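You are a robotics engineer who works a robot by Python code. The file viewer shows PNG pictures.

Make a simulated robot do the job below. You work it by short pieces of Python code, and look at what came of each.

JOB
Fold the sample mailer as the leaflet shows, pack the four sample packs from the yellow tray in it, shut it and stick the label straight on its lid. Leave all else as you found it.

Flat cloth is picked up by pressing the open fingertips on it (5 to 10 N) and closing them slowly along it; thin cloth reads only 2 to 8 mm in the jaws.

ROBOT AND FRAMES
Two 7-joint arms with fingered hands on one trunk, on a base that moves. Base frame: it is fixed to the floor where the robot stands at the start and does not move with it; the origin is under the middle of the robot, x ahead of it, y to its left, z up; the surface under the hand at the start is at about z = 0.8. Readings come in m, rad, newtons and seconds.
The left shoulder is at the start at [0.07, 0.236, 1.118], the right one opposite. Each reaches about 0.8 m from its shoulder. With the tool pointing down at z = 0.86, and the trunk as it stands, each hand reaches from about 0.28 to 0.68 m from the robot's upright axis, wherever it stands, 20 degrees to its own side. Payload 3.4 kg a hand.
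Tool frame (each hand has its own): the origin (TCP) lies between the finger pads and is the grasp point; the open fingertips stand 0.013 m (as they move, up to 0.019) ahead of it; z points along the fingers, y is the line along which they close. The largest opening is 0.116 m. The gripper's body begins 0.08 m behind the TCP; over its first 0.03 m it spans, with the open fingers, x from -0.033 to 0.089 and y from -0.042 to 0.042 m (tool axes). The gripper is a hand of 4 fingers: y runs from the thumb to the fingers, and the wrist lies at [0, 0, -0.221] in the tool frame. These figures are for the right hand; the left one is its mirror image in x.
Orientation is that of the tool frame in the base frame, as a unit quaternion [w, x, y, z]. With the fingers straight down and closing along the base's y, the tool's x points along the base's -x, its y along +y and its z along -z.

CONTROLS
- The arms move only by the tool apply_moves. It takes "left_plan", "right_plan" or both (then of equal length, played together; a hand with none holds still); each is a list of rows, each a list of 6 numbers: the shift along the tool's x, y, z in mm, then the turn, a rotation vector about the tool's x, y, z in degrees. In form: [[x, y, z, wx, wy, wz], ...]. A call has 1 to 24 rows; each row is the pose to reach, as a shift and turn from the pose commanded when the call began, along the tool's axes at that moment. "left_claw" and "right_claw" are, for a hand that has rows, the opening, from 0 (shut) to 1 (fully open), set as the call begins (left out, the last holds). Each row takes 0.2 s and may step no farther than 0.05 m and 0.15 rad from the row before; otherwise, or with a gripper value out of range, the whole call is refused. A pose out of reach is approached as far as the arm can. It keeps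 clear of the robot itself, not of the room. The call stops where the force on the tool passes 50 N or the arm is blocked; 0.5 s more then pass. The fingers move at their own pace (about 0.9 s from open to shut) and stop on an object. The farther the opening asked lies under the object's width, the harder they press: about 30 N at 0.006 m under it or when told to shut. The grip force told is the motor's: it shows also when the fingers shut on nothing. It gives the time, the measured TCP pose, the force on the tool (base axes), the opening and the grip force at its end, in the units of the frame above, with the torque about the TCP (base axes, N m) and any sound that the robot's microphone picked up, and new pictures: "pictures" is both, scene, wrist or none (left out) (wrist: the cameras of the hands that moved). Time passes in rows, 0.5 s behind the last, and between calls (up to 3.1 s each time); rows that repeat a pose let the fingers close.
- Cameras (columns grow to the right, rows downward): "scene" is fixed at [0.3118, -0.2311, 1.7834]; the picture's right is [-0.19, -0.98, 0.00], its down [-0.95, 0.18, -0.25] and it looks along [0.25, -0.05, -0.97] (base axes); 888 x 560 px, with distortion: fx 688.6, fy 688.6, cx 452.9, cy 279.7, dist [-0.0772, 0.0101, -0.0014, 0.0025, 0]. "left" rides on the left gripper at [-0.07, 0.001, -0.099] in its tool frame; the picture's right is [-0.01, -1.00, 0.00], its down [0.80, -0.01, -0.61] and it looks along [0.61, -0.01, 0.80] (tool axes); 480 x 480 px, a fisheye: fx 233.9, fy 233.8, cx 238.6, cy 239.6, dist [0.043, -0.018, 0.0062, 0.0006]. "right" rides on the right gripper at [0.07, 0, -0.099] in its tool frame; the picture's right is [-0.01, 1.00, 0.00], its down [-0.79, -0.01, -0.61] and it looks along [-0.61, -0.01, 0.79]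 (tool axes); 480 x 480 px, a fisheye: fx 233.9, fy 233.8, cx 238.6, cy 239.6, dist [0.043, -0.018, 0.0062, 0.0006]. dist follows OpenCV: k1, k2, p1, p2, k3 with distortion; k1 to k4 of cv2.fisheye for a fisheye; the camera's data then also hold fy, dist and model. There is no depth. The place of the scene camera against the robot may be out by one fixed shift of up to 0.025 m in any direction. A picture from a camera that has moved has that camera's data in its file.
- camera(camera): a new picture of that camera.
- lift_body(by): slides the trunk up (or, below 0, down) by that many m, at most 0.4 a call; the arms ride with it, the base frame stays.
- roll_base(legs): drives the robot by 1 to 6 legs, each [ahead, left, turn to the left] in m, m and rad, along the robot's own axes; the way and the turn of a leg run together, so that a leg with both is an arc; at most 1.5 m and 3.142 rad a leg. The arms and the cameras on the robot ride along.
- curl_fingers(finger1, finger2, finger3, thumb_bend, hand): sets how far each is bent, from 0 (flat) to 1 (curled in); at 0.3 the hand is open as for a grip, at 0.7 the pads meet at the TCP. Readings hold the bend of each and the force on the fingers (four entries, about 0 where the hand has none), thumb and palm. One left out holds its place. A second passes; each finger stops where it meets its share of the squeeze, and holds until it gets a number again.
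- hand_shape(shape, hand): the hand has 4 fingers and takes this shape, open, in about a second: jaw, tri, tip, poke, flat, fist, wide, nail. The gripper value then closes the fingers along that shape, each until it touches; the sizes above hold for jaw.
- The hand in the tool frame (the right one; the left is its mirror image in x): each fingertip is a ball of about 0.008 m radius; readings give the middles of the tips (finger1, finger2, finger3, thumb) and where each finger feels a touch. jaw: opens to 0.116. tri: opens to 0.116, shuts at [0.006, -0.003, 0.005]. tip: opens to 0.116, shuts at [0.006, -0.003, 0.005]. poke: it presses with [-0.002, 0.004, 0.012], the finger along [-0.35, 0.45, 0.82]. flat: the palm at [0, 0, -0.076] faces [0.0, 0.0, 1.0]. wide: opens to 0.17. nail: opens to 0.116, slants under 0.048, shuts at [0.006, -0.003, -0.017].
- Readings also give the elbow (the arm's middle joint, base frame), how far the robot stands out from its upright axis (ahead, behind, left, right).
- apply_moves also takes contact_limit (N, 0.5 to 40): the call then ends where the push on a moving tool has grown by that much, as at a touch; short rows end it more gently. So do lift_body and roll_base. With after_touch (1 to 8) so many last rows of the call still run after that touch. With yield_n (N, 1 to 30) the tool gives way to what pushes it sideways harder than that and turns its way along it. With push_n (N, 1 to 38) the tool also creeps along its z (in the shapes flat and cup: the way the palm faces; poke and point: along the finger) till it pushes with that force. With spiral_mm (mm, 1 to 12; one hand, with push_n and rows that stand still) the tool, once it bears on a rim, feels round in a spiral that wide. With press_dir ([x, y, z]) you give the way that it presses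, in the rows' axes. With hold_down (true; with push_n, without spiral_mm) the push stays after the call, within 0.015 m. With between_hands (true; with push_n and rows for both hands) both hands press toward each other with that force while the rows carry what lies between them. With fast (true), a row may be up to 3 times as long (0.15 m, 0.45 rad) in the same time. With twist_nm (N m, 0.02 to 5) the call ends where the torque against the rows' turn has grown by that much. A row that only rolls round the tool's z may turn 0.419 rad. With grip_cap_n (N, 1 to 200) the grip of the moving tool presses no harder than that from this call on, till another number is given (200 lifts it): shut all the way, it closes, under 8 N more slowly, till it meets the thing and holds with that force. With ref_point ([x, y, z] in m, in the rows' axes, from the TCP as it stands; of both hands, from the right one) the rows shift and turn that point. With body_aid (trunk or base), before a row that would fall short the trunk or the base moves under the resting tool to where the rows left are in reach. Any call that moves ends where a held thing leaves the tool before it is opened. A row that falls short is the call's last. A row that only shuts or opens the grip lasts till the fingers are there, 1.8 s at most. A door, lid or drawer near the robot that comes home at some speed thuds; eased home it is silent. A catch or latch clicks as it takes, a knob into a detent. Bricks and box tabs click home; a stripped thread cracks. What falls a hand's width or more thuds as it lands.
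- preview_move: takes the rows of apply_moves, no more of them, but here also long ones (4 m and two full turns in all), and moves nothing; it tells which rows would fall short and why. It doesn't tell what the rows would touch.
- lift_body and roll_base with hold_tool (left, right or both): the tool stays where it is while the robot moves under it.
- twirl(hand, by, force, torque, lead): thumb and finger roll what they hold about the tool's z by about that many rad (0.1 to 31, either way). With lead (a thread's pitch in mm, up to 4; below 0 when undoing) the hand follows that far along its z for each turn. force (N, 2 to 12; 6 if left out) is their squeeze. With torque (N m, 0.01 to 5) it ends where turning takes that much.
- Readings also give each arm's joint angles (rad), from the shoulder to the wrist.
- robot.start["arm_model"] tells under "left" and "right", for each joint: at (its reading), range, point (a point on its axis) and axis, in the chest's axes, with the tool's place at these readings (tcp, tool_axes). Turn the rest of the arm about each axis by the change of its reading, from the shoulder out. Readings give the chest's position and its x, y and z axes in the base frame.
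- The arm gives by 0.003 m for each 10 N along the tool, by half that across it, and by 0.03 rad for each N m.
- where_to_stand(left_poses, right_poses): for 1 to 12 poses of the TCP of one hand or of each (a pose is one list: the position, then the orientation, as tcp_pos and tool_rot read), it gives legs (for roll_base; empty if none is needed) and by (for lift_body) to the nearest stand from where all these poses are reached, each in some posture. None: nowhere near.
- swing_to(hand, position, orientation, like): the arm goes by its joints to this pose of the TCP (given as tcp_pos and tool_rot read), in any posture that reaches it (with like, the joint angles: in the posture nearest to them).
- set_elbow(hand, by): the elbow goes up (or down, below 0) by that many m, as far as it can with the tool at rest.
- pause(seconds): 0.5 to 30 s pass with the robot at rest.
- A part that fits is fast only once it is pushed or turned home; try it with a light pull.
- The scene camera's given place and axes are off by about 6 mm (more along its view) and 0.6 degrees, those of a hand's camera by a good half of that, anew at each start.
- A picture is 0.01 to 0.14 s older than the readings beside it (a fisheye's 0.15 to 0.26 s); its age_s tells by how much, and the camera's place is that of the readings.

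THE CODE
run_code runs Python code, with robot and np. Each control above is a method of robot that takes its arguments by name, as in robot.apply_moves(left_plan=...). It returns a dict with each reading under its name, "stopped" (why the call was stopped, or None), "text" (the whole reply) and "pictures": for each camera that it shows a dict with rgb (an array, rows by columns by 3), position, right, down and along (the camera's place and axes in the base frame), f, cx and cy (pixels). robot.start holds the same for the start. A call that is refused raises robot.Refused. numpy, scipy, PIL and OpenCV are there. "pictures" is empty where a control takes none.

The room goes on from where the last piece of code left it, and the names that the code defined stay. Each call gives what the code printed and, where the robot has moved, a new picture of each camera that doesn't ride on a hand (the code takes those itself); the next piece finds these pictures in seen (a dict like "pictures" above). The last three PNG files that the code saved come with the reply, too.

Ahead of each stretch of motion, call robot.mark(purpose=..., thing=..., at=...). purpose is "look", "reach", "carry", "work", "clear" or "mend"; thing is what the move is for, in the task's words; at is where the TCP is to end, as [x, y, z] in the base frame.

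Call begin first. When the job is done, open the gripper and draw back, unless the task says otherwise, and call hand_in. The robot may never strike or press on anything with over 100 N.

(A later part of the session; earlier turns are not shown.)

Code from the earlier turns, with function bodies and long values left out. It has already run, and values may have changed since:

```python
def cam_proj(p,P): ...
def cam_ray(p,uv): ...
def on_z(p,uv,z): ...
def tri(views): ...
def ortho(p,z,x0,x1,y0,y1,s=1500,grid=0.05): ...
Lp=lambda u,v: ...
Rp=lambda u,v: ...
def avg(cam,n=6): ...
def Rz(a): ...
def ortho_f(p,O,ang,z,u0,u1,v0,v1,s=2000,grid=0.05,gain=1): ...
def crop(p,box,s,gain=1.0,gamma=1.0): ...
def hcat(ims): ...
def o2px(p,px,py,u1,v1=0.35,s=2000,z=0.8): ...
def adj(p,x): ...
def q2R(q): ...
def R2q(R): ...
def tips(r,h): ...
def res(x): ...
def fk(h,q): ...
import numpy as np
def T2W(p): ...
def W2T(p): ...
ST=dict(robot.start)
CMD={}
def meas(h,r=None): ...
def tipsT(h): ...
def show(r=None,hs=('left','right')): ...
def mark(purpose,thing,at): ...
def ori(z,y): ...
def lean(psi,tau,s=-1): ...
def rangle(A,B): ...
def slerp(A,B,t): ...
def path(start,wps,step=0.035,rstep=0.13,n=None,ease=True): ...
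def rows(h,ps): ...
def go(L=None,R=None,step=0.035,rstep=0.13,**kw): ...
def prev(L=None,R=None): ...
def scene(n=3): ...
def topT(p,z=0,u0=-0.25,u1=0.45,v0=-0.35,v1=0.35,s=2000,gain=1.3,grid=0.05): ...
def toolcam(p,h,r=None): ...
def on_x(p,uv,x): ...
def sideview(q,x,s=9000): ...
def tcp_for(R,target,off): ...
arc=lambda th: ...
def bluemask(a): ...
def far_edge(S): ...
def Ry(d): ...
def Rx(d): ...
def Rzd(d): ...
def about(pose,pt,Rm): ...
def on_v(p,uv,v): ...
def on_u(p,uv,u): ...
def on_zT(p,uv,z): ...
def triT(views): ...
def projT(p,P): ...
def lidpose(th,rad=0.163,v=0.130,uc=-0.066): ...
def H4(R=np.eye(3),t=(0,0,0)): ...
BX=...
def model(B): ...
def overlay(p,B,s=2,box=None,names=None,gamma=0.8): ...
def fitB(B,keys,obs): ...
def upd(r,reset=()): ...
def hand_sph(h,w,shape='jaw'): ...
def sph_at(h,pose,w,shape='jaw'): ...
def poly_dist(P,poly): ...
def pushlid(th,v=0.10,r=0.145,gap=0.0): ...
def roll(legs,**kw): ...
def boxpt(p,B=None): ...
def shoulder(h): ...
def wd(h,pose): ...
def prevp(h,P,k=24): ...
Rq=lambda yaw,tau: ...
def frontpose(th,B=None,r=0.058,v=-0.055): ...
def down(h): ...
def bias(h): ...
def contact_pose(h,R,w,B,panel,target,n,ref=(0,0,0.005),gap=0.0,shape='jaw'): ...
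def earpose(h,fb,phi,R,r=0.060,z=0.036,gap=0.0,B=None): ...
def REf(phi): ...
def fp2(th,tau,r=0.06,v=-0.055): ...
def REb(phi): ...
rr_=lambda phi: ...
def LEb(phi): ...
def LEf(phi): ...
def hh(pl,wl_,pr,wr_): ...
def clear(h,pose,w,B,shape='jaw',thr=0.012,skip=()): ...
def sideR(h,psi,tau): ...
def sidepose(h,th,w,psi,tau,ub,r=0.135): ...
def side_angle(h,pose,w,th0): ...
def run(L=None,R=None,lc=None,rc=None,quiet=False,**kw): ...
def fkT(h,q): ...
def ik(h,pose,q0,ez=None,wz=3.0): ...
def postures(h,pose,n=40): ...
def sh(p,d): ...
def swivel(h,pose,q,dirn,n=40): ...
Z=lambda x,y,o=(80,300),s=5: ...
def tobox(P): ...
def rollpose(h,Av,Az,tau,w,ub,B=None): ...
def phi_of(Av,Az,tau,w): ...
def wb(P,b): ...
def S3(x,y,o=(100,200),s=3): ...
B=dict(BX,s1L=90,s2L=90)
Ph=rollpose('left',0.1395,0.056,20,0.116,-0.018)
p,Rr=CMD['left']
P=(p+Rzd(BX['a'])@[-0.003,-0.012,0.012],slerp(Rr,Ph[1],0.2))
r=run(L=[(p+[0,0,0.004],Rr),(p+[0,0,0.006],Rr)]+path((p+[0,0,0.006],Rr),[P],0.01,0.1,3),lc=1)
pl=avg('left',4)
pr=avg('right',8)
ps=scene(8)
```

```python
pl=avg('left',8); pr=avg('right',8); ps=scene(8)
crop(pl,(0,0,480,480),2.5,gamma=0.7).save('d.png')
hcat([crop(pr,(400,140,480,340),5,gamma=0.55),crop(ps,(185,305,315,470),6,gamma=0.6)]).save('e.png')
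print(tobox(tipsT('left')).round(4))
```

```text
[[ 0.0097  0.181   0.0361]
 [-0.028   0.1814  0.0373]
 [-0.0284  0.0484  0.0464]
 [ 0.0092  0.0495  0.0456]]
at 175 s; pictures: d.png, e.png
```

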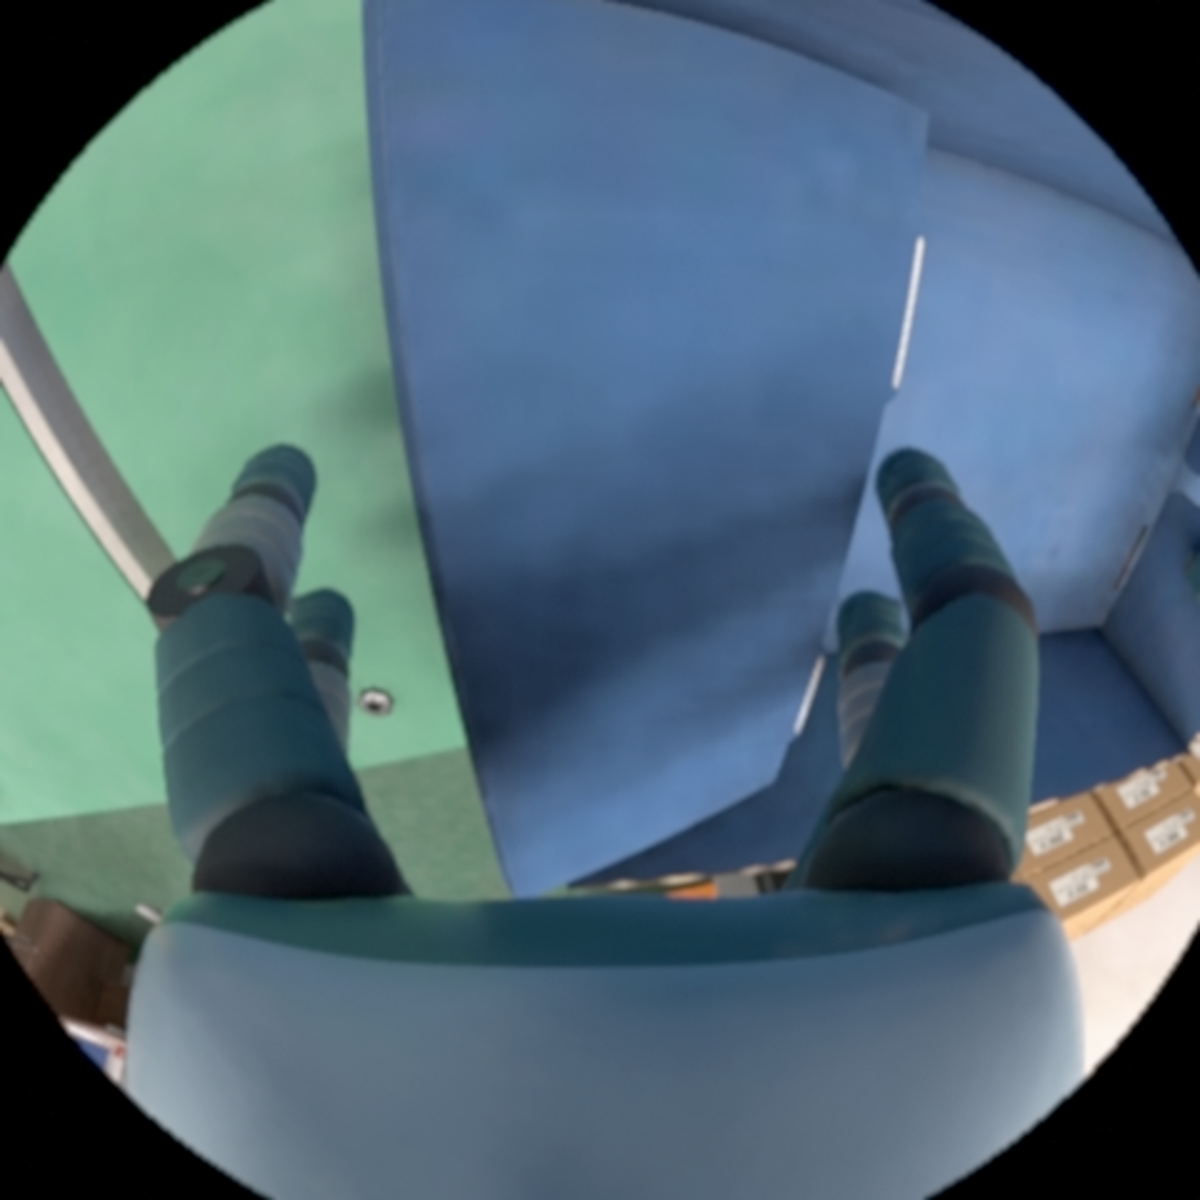

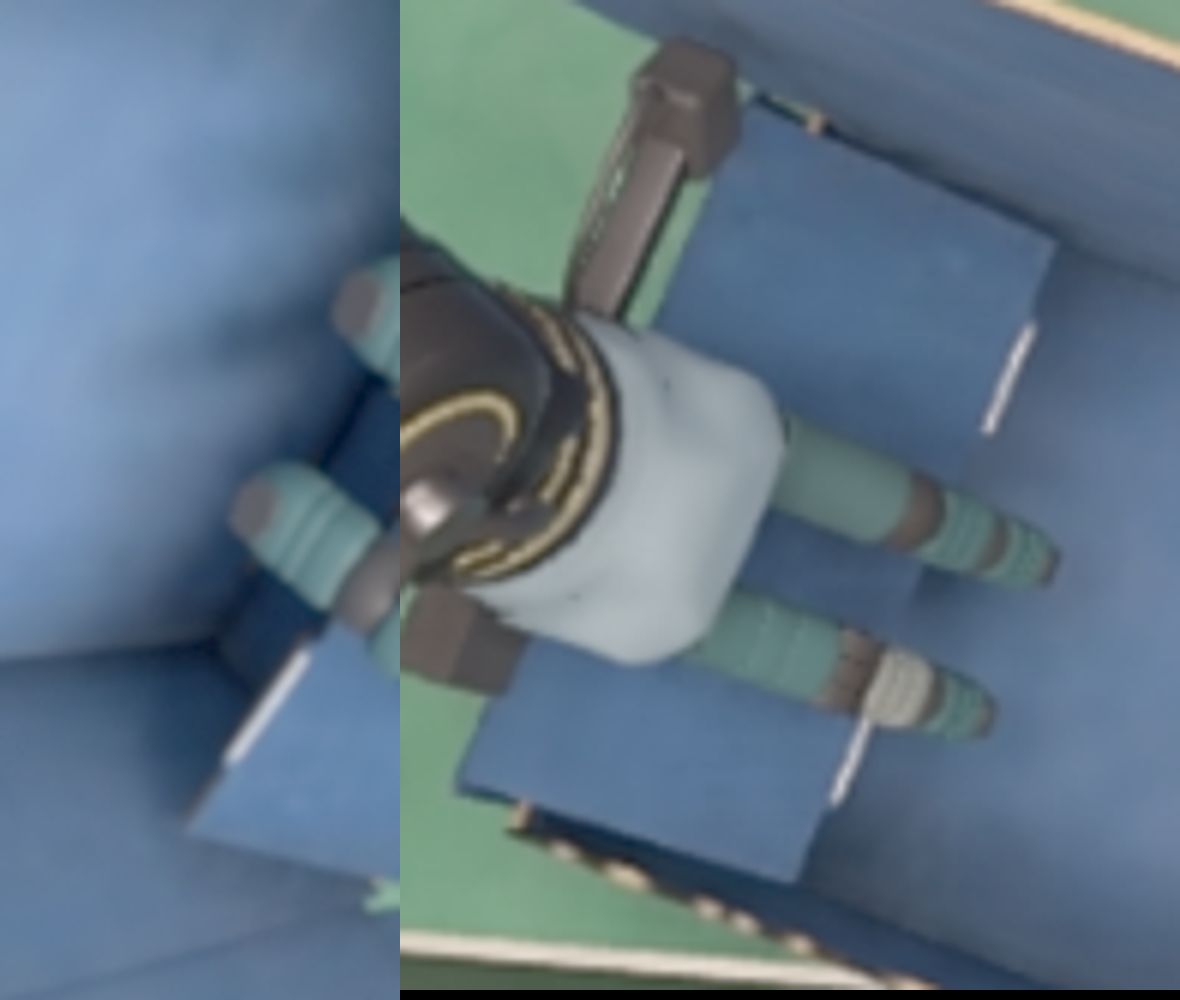

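```python
def L25(x,y): return np.array([x/2.5-0.5,y/2.5-0.5])
def S6(x,y): return np.array([(x-400)/6+185-0.5,y/6+305-0.5])
def R5(x,y): return np.array([x/5+400-0.5,y/5+140-0.5])
B=dict(BX,sL=80,s1L=45,s2L=73)
m=model(B)
print(np.round((projT(pl,m['s2L'])+.5)*2.5),np.round((projT(ps,m['s2L'])+.5-[185,305])*6+[400,0]),np.round((projT(ps,m['sL'])+.5-[185,305])*6+[400,0]))
hcat([overlay(pl,B,5,(130,0,230,200),names=['sL','s1L','s2L'],gamma=0.6),crop(pl,(130,0,230,200),5,gamma=0.6),overlay(ps,B,6,(185,305,315,470),gamma=0.6)]).save('d.png')
print(tobox(W2T(pl['position'])))
g=pl['rgb'].astype(float)
for y in(20,50,80,110): print(y,g[y-4:y+5,142:166,2].mean(0).round(0).astype(int).tolist())
```

```text
[[512. 902.]
 [771. 804.]
 [944. 131.]
 [376.  40.]] [[ 468.  772.]
 [ 789.  893.]
 [1062.  244.]
 [ 755.  119.]] [[618. 824.]
 [451. 790.]
 [756.  96.]
 [897. 178.]]
[0.0604 0.1215 0.145 ]
20 [121, 124, 123, 109, 98, 99, 102, 103, 106, 111, 113, 111, 111, 111, 112, 112, 112, 113, 113, 114, 114, 115, 116, 116]
50 [120, 120, 121, 123, 116, 104, 100, 103, 105, 106, 110, 114, 114, 115, 118, 119, 119, 119, 119, 120, 120, 121, 121, 122]
80 [108, 108, 107, 107, 108, 110, 108, 101, 97, 100, 102, 103, 107, 111, 115, 118, 121, 122, 120, 119, 117, 117, 117, 117]
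110 [110, 109, 108, 108, 107, 107, 106, 108, 109, 106, 97, 92, 95, 97, 99, 105, 112, 118, 122, 125, 126, 124, 123, 122]
at 175 s; pictures: d.png
```

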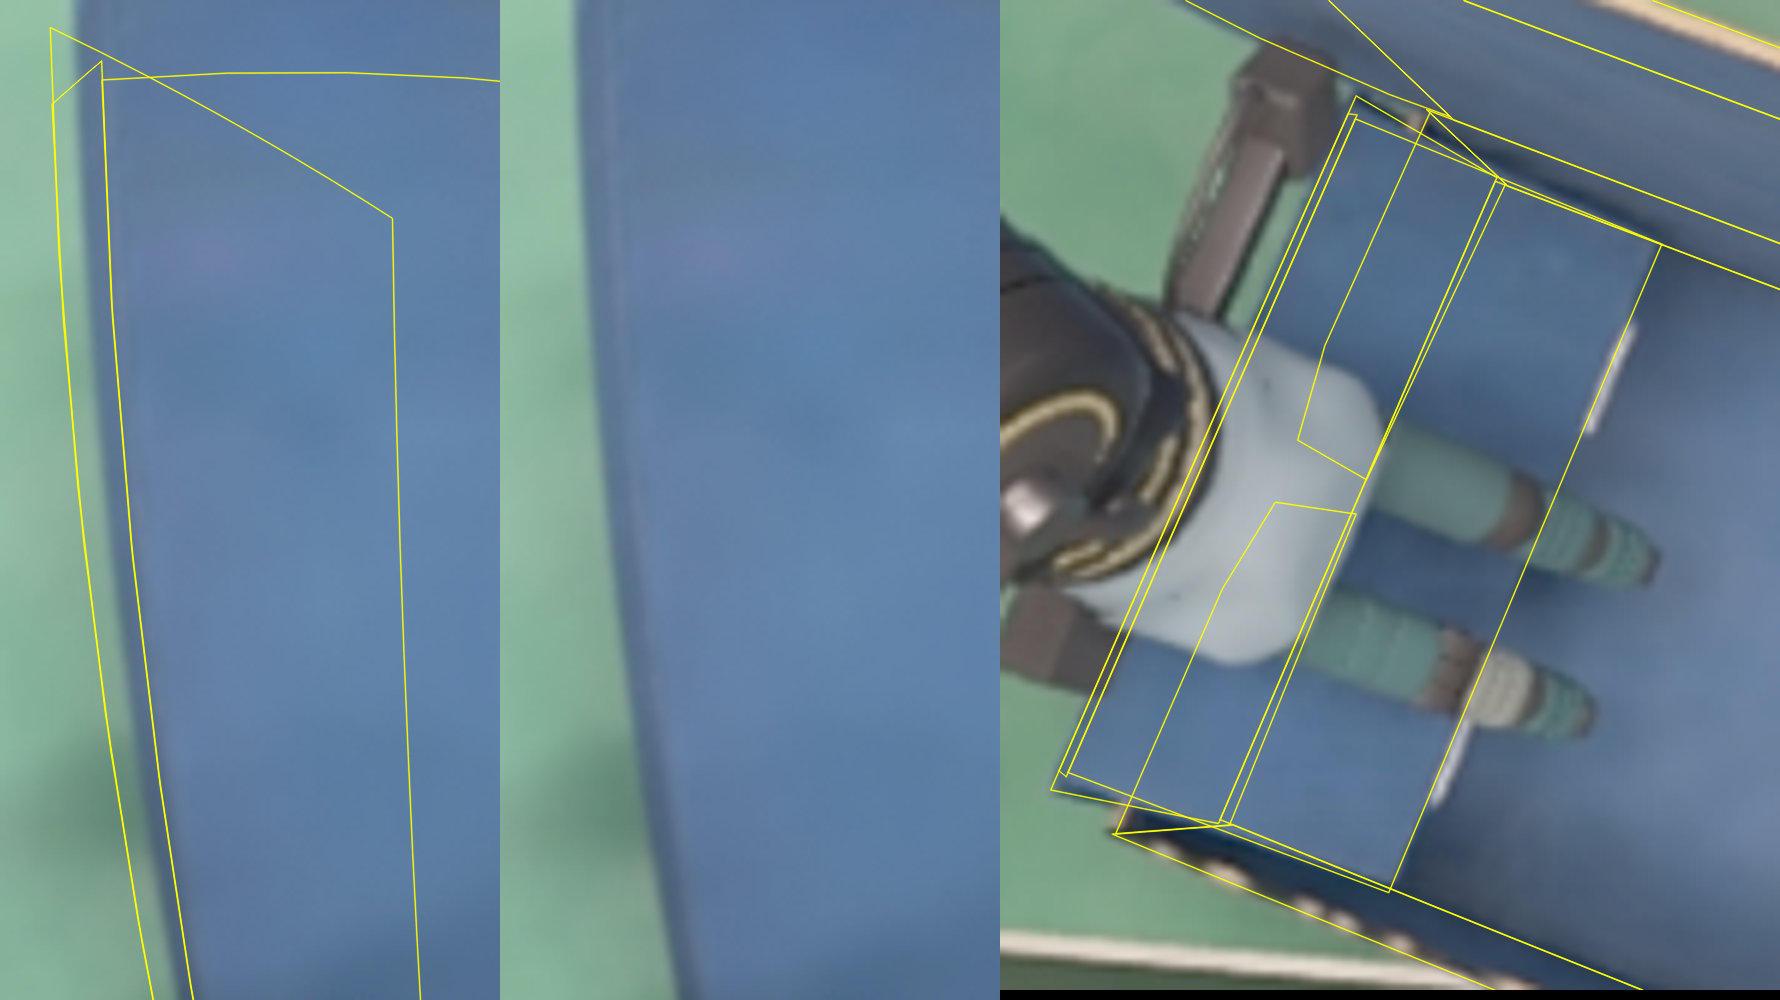

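```python
bL=bias('left'); print(bL)
B=dict(BX,sL=80,s1L=40,s2L=78)
UB=-0.012
Pa=rollpose('left',0.170,0.085,4,0.116,UB); Pb=rollpose('left',0.150,0.103,3,0.116,UB); Pc=rollpose('left',0.138,0.100,3,0.116,UB)
for P in(Pa,Pb,Pc): print(tobox(P[0]),clear('left',P,0.116,B,thr=0.02),hh(P,0.116,meas('right'),0.0))
mark('mend','mailer left side wall (crease its top strip)',Pc[0])
r=go(L=[wb(P,bL) for P in(Pa,Pb,Pc)],step=0.02)
print(tobox(tipsT('left')).round(4))
pl=avg('left',8)
hcat([crop(pl,(0,0,480,480),2,gamma=0.7),overlay(pl,B,2,names=['sL','s1L','s2L'],gamma=0.7)]).save('d.png')
```

```text
[-0.0026 -0.0006  0.0047]
[-0.012   0.1045  0.0946] {'lid': (10, 40), 'dL': (11, 40), 'sL': (20, 0), 's1L': (20, 0)} 0.107
[-0.012   0.0844  0.1114] {'lid': (11, 40), 'sL': (16, 0), 's1L': (12, 0), 's2L': (12, 0)} 0.09
[-0.012   0.0724  0.1084] {'lid': (11, 40), 'efL': (18, 0), 'sL': (12, 20), 's1L': (6, 0), 's2L': (6, 0)} 0.078
{'stopped': None, 'time': 176.4, "left joints allow a turn about the tool's z of": [1.92, -4.189]}
left p [-0.1408  0.0537  0.1092] z [-0.01 -0.05 -1.  ] y [ 0.28  0.96 -0.05] F [ 0.  -0.4 -0.5] w 0.1157 g 0.0 ff [0.0, 0.0, 0.1, 0.0, 0.0, 0.1] err [ 1.7  2.3 -3.9]
   q [1.251, 0.138, -0.969, 1.103, -2.086, 1.862, -1.07] elb [-0.365  0.251  0.252]
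[[ 0.0059  0.1394  0.1012]
 [-0.0318  0.1397  0.1021]
 [-0.032   0.0065  0.1085]
 [ 0.0056  0.0077  0.1079]]
at 176 s; pictures: scene, d.png
```

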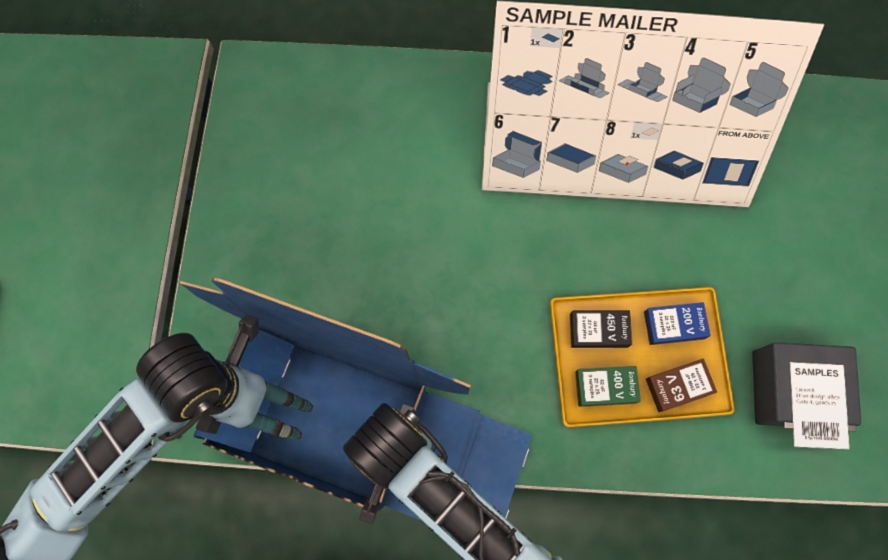

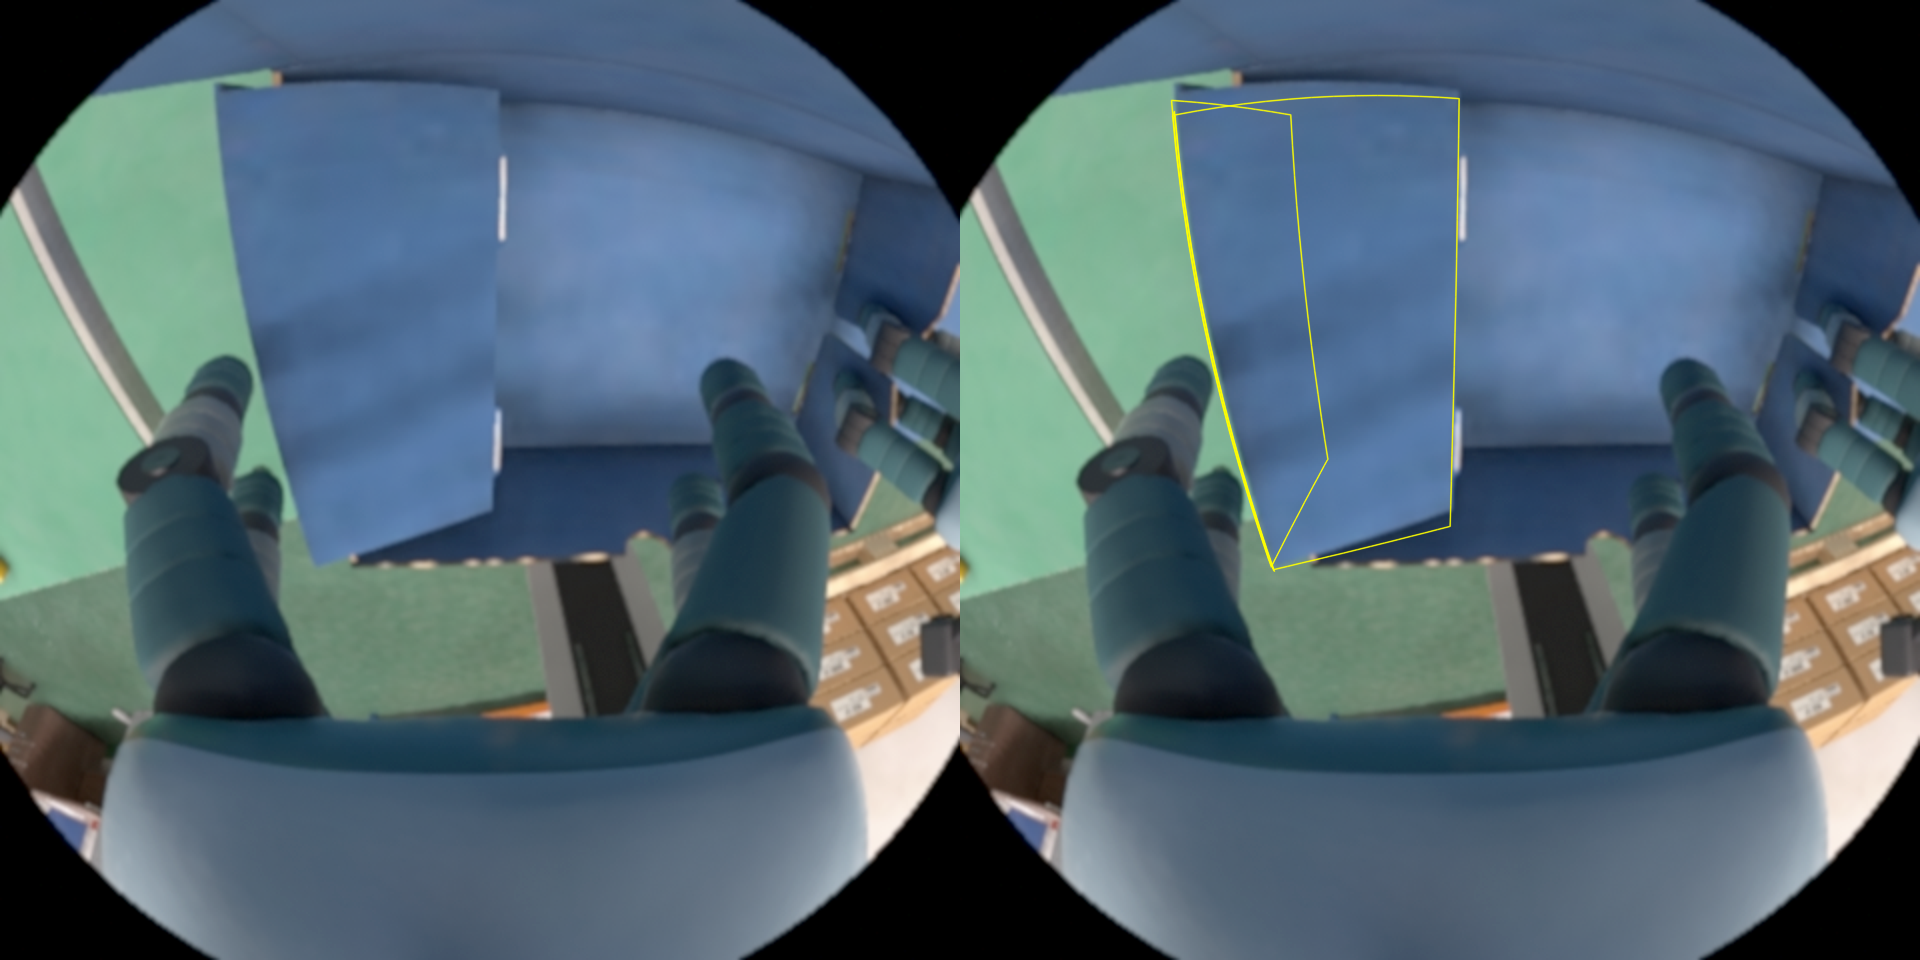

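```python
p,Rr=CMD['left']; dv=Rzd(BX['a'])@[0,-0.002,0]
P=[(p+dv+[0,0,-z],Rr) for z in np.arange(0.004,0.031,0.003)]
r=run(L=P,contact_limit=26)
print(tobox(tipsT('left')).round(4)); print(ST['left_fingertips'],ST.get('left_touch'),ST['left_torque'])
pl=avg('left',6); ps=scene(4)
hcat([crop(pl,(0,0,480,480),2,gamma=0.7),overlay(ps,B,6,(185,305,315,470),gamma=0.6)]).save('d.png')
```

```text
{'stopped': None, 'time': 178.8, "left joints allow a turn about the tool's z of": [1.92, -4.189]}
left p [-0.1402  0.0534  0.0901] z [-0. -0. -1.] y [ 0.28  0.96 -0.  ] F [ 2.   2.9 21.1] w 0.1158 g 0.0 ff [7.9, 13.0, 0.0, 0.1, 0.1, 0.0] err [2.9 3.9 5. ]
   q [1.236, 0.127, -1.011, 1.089, -2.119, 1.833, -1.065] elb [-0.366  0.248  0.249]
[[ 0.0071  0.1449  0.0876]
 [-0.0317  0.1442  0.0868]
 [-0.0312  0.0064  0.0864]
 [ 0.0064  0.0077  0.086 ]]
[[-0.0197, 0.0714, 0.0022], [0.0191, 0.0707, 0.003], [0.0186, -0.0671, 0.0039], [-0.019, -0.0658, 0.0044]] [[-0.0193, 0.0698, 0.0072], [0.0193, 0.0701, 0.0075], None, None] [1.34, -0.73, 0.04]
at 179 s; pictures: scene, d.png
```

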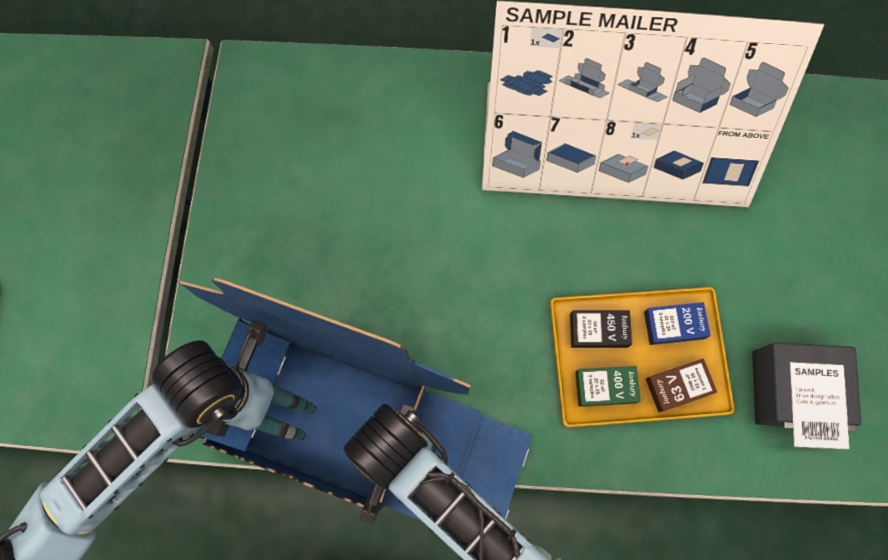

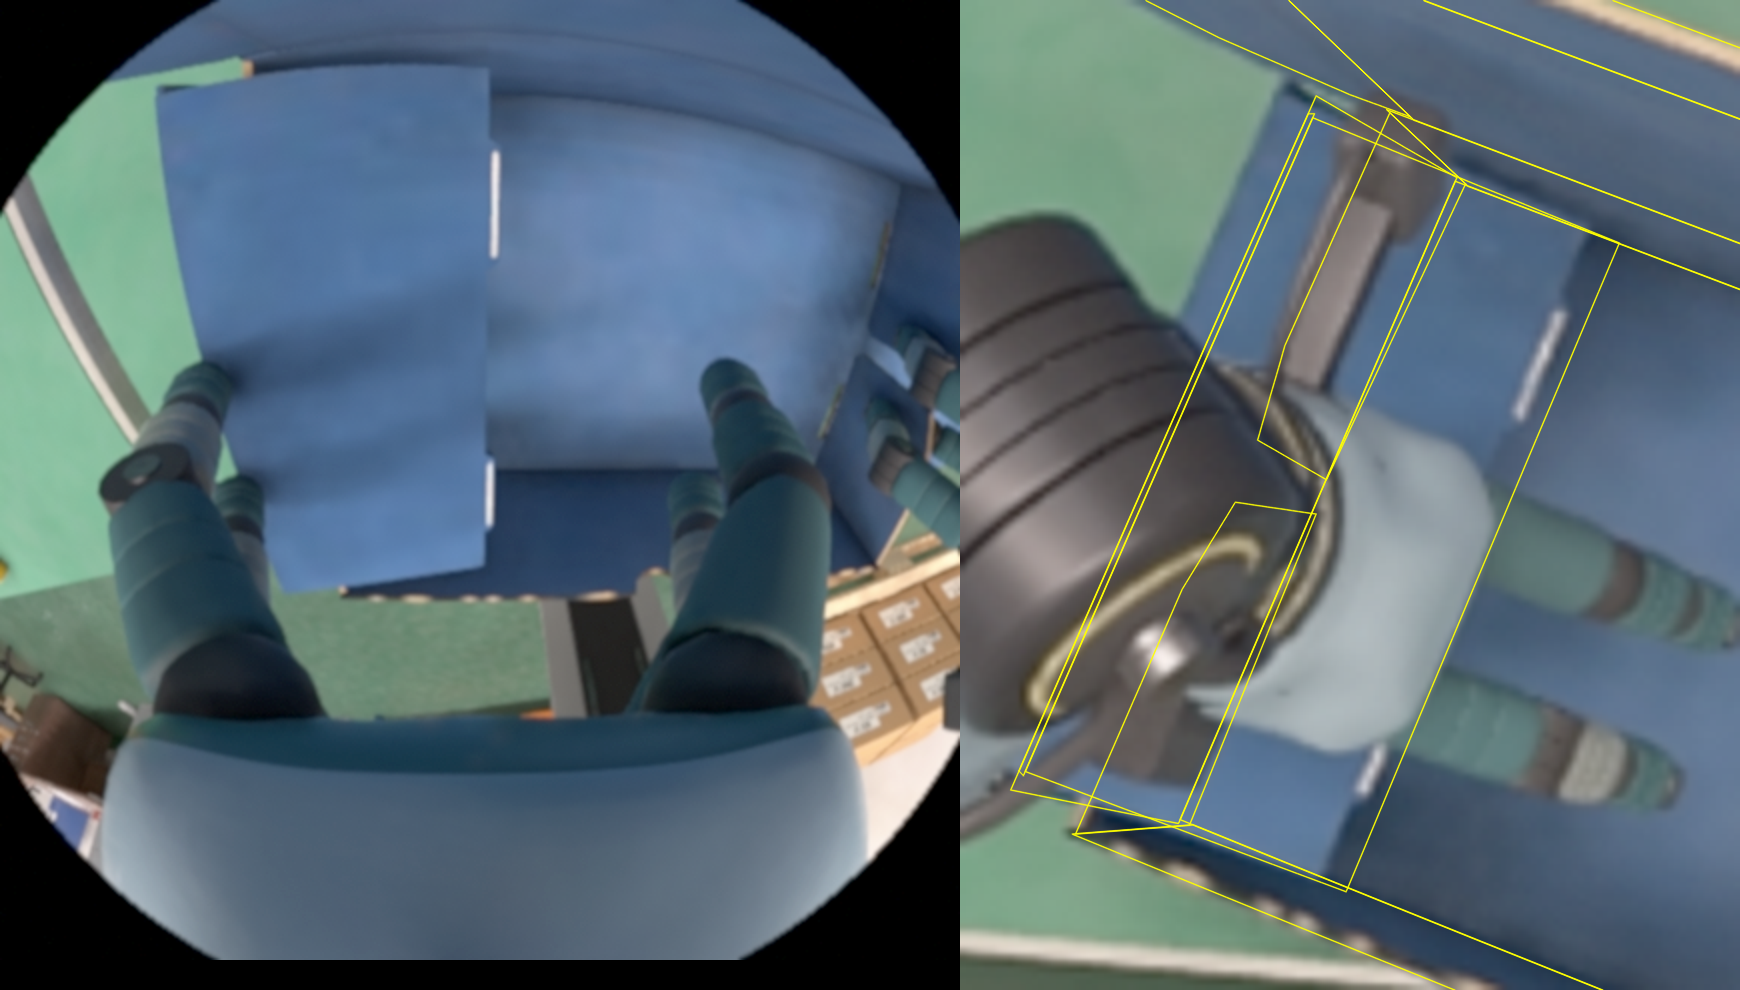

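```python
p,Rr=CMD['left']; dv=Rzd(BX['a'])@[0,-0.001,0]
P=[(p+dv*(i+1)+[0,0,-0.003*(i+1)],Rr) for i in range(3)]
r=run(L=P,contact_limit=14)
print(tobox(tipsT('left')).round(4)); print(ST['left_fingertips'],ST.get('left_touch'),ST['left_torque'])
pl=avg('left',6); ps=scene(4)
hcat([crop(pl,(0,0,480,480),2,gamma=0.7),overlay(ps,B,6,(185,305,315,470),gamma=0.6)]).save('d.png')
```

```text
{'stopped': None, 'time': 180.1, "left joints allow a turn about the tool's z of": [1.92, -4.363]}
left p [-0.1394  0.0527  0.0867] z [ 0.02  0.02 -1.  ] y [0.28 0.96 0.03] F [ 4.2  7.5 33. ] w 0.1157 g 0.0 ff [14.8, 18.3, 0.0, 0.1, 0.0, 0.0] err [ 4.6  6.  10.6]
   q [1.236, 0.12, -1.031, 1.089, -2.138, 1.831, -1.056] elb [-0.365  0.245  0.246]
[[ 0.0081  0.1433  0.0856]
 [-0.0305  0.1439  0.0855]
 [-0.0303  0.0062  0.0808]
 [ 0.0073  0.0074  0.0807]]
[[-0.0195, 0.0702, 0.0032], [0.0191, 0.0707, 0.003], [0.0186, -0.0671, 0.0039], [-0.019, -0.0658, 0.0044]] [[-0.0182, 0.0705, 0.0085], [0.0185, 0.0698, 0.0071], None, None] [1.99, -1.24, -0.04]
at 181 s; pictures: scene, d.png
```

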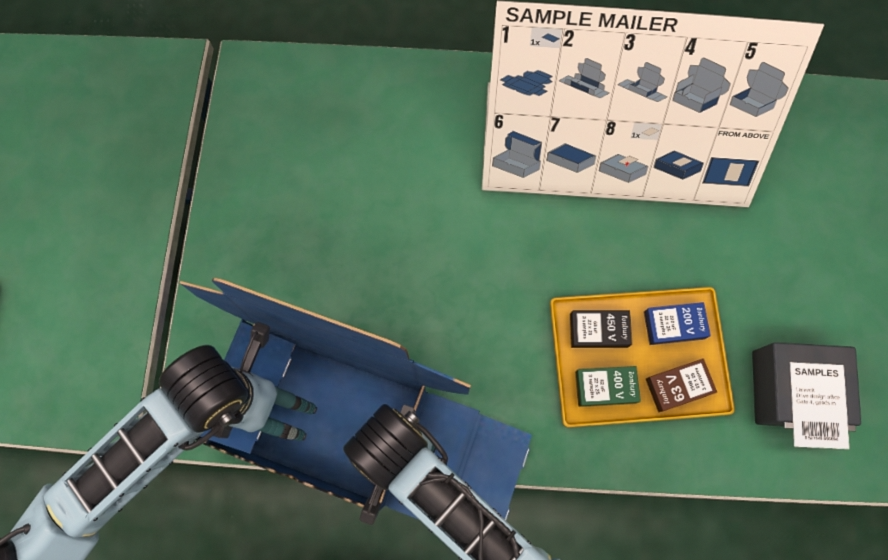

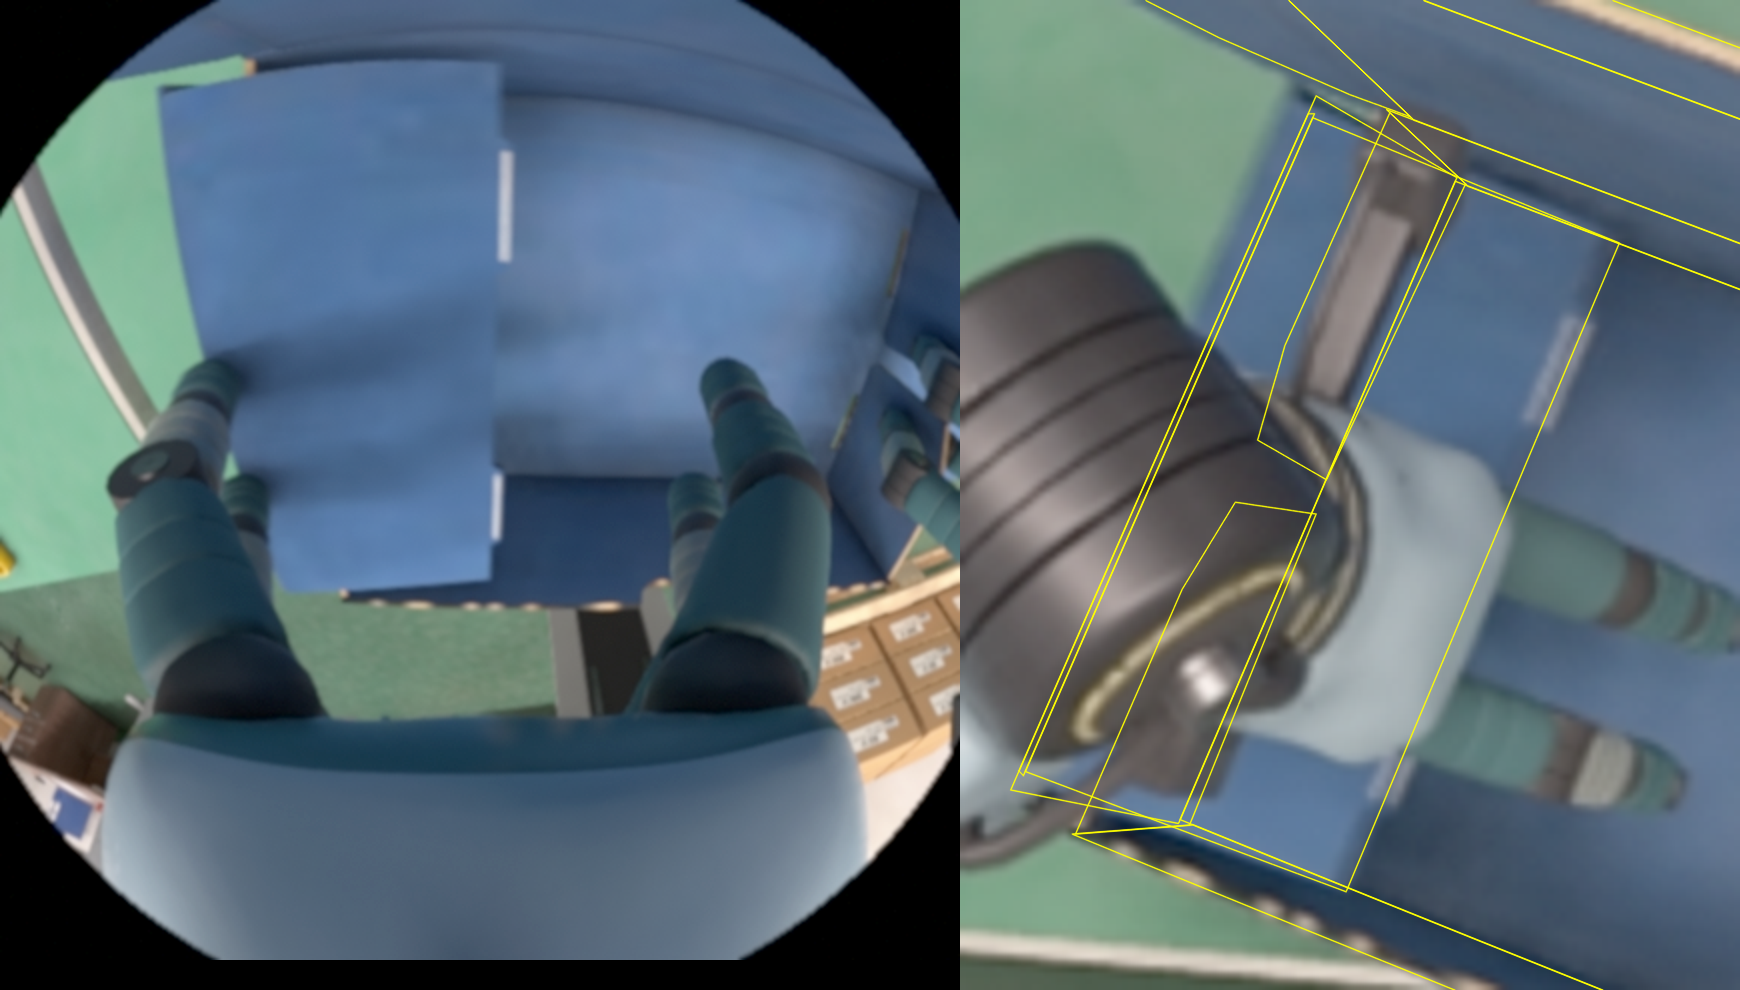

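```python
r=robot.pause(seconds=0.5); upd(r); show(r)
print(tobox(tipsT('left')).round(4)); print(ST['left_fingertips'],ST.get('left_touch'),ST['left_torque'])
pl=avg('left',6); ps=scene(4)
hcat([crop(pl,(0,0,480,480),2,gamma=0.7),overlay(ps,B,6,(185,305,315,470),gamma=0.6)]).save('d.png')
```

```text
{'stopped': None, 'time': 181.8}
left p [-0.1413  0.0523  0.0891] z [ 0.01  0.02 -1.  ] y [0.28 0.96 0.02] F [ 3.  6. 34.] w 0.1157 g 0.1 ff [17.2, 18.4, 0.0, 0.1, 0.1, 0.0] err [ 2.6  5.7 13. ]
   q [1.237, 0.12, -1.03, 1.091, -2.136, 1.831, -1.056] elb [-0.365  0.245  0.246]
right p [-0.1877 -0.1388  0.046 ] z [ 0.  0. -1.] y [0.28 0.96 0.  ] F [ 2.5  0.8 14.7] w 0.0001 g 13.7 ff [14.7, 15.0, 14.9, 0.1, 14.7, 0.1] err [-2.1  0.8 -2.1]
   q [1.23, 0.567, -1.278, 1.517, 1.279, -1.655, -0.396] elb [-0.397 -0.357  0.246]
[[ 0.0053  0.1356  0.0847]
 [-0.0315  0.1348  0.0845]
 [-0.032   0.0052  0.0835]
 [ 0.0056  0.0065  0.0833]]
[[-0.0187, 0.0633, 0.006], [0.0181, 0.0625, 0.0059], [0.0186, -0.0671, 0.0039], [-0.019, -0.0658, 0.0044]] [[-0.019, 0.0639, 0.011], [0.0198, 0.0632, 0.0095], None, None] [1.89, -1.14, -0.06]
at 182 s; pictures: scene, d.png
```

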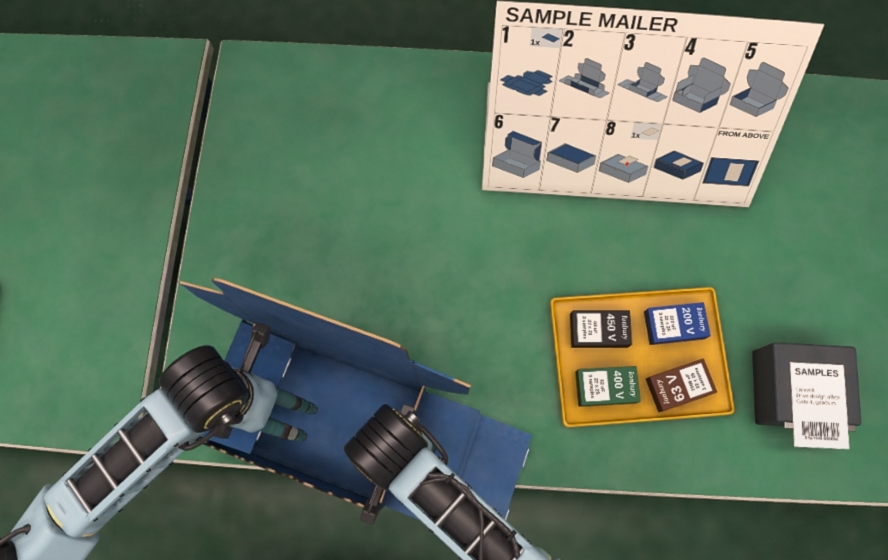

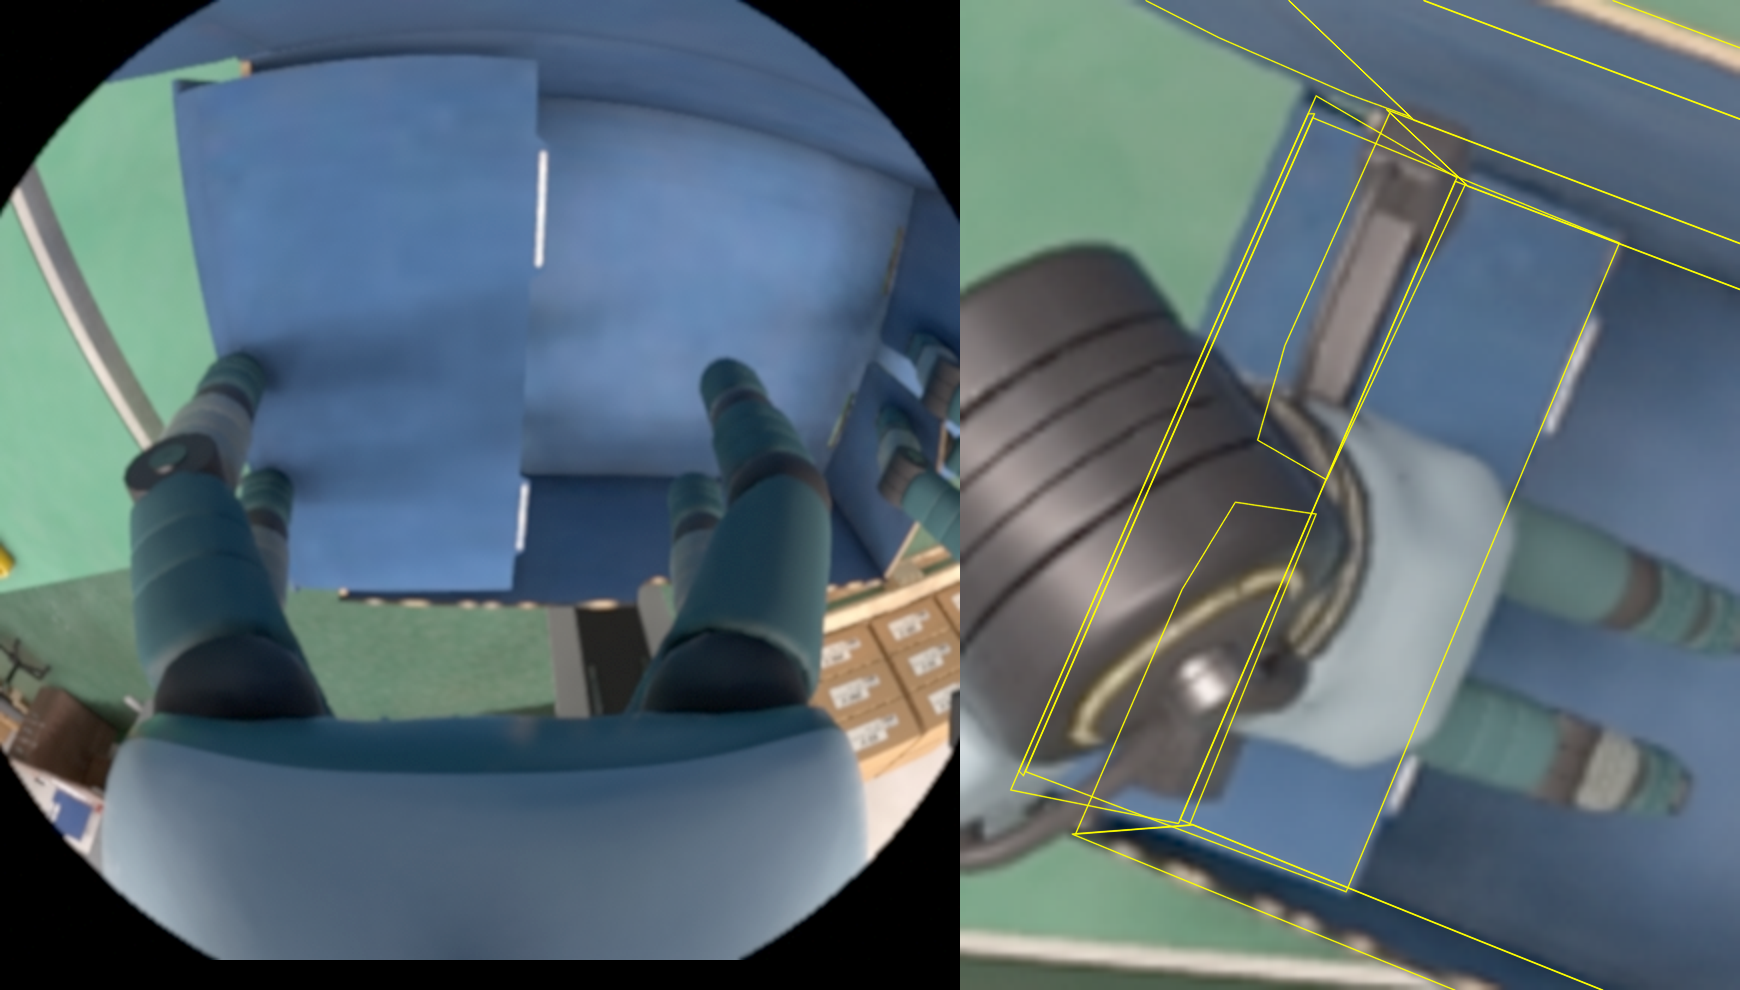

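```python
bL=np.array([-0.002,-0.002,0.004]); w=0.047
B=dict(BX,sL=80,s1L=80,s2L=30)
P0=rollpose('left',0.142,0.100,4,0.116,UB)
W_=[rollpose('left',Av,Az,tau,w,UB) for Av,Az,tau in[(0.135,0.104,12),(0.160,0.098,24),(0.166,0.078,34),(0.152,0.056,40),(0.1395,0.048,38),(0.139,0.044,25),(0.139,0.042,14),(0.139,0.040,5)]]
for P in W_: print(tobox(P[0]).round(3),clear('left',P,w,B,thr=0.012))
mark('work','mailer left inner wall',W_[-1][0])
r=run(L=path(CMD['left'],[wb(P0,bL)],0.012,0.1,3))
PP=path(CMD['left'],[wb(P,bL) for P in W_],0.018,0.11); print(len(PP)); prevp('left',PP)
r=run(L=PP,lc=w/0.116)
print(tobox(tipsT('left')).round(4),ST.get('left_touch'))
pl=avg('left',6); ps=scene(4)
hcat([crop(pl,(0,0,480,480),2,gamma=0.7),overlay(ps,dict(BX,s1L=90,s2L=48),6,(185,305,315,470),gamma=0.6)]).save('d.png')
```

```text
[-0.012  0.105  0.115] {'dL': (11, 40)}
[-0.012  0.133  0.115] {'dL': (8, 40)}
[-0.012  0.143  0.1  ] {'dL': (9, 40)}
[-0.012  0.131  0.08 ] {'dL': (7, 40), 'sL': (5, 0), 's2L': (11, 10)}
[-0.012  0.118  0.071] {'dL': (5, 40), 'ebL': (4, 20), 'efL': (6, 0), 'sL': (-6, 0), 's2L': (4, 10)}
[-0.012  0.113  0.062] {'dL': (6, 40), 'ebL': (4, 20), 'efL': (5, 0), 'sL': (-6, 0), 's2L': (-8, 10)}
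[-0.012  0.11   0.054] {'dL': (7, 40), 'ebL': (4, 20), 'efL': (5, 0), 'sL': (-5, 0), 's1L': (9, 3), 's2L': (-5, 31)}
[-0.012  0.108  0.048] {'lid': (8, 40), 'dL': (8, 40), 'ebL': (4, 20), 'efL': (5, 0), 'sL': (-5, 20), 's1L': (4, 3), 's2L': (-4, 12)}
{'stopped': None, 'time': 183.5, "left joints allow a turn about the tool's z of": [1.92, -4.189]}
left p [-0.139   0.0579  0.1112] z [-0.02 -0.07 -1.  ] y [ 0.28  0.96 -0.07] F [ 0.2 -0.1 -0.2] w 0.1155 g 0.0 ff [0.0, 0.0, 0.1, 0.0, 0.0, 0.0] err [ 1.8  3.9 -2.4]
   q [1.258, 0.155, -0.969, 1.103, -2.058, 1.854, -1.073] elb [-0.363  0.257  0.253]
14
every row is in reach
{'stopped': None, 'time': 186.7, "left joints allow a turn about the tool's z of": [1.745, -4.363]}
left p [-0.1299  0.0861  0.0492] z [-0.03 -0.09 -1.  ] y [ 0.28  0.95 -0.09] F [-1.  -0.9  1.3] w 0.0467 g 0.1 ff [0.0, 0.1, 0.7, 0.0, 0.3, 0.0] err [ 2.   1.8 -2.5]
   q [1.168, 0.232, -1.012, 1.082, -2.058, 1.719, -1.161] elb [-0.374  0.277  0.231]
[[ 0.0078  0.139   0.0414]
 [-0.0314  0.1393  0.0415]
 [-0.0306  0.0757  0.0469]
 [ 0.0074  0.0753  0.0466]] [None, None, [0.0183, -0.0266, 0.0098], [-0.0192, -0.0254, 0.01]]
at 187 s; pictures: scene, d.png
```

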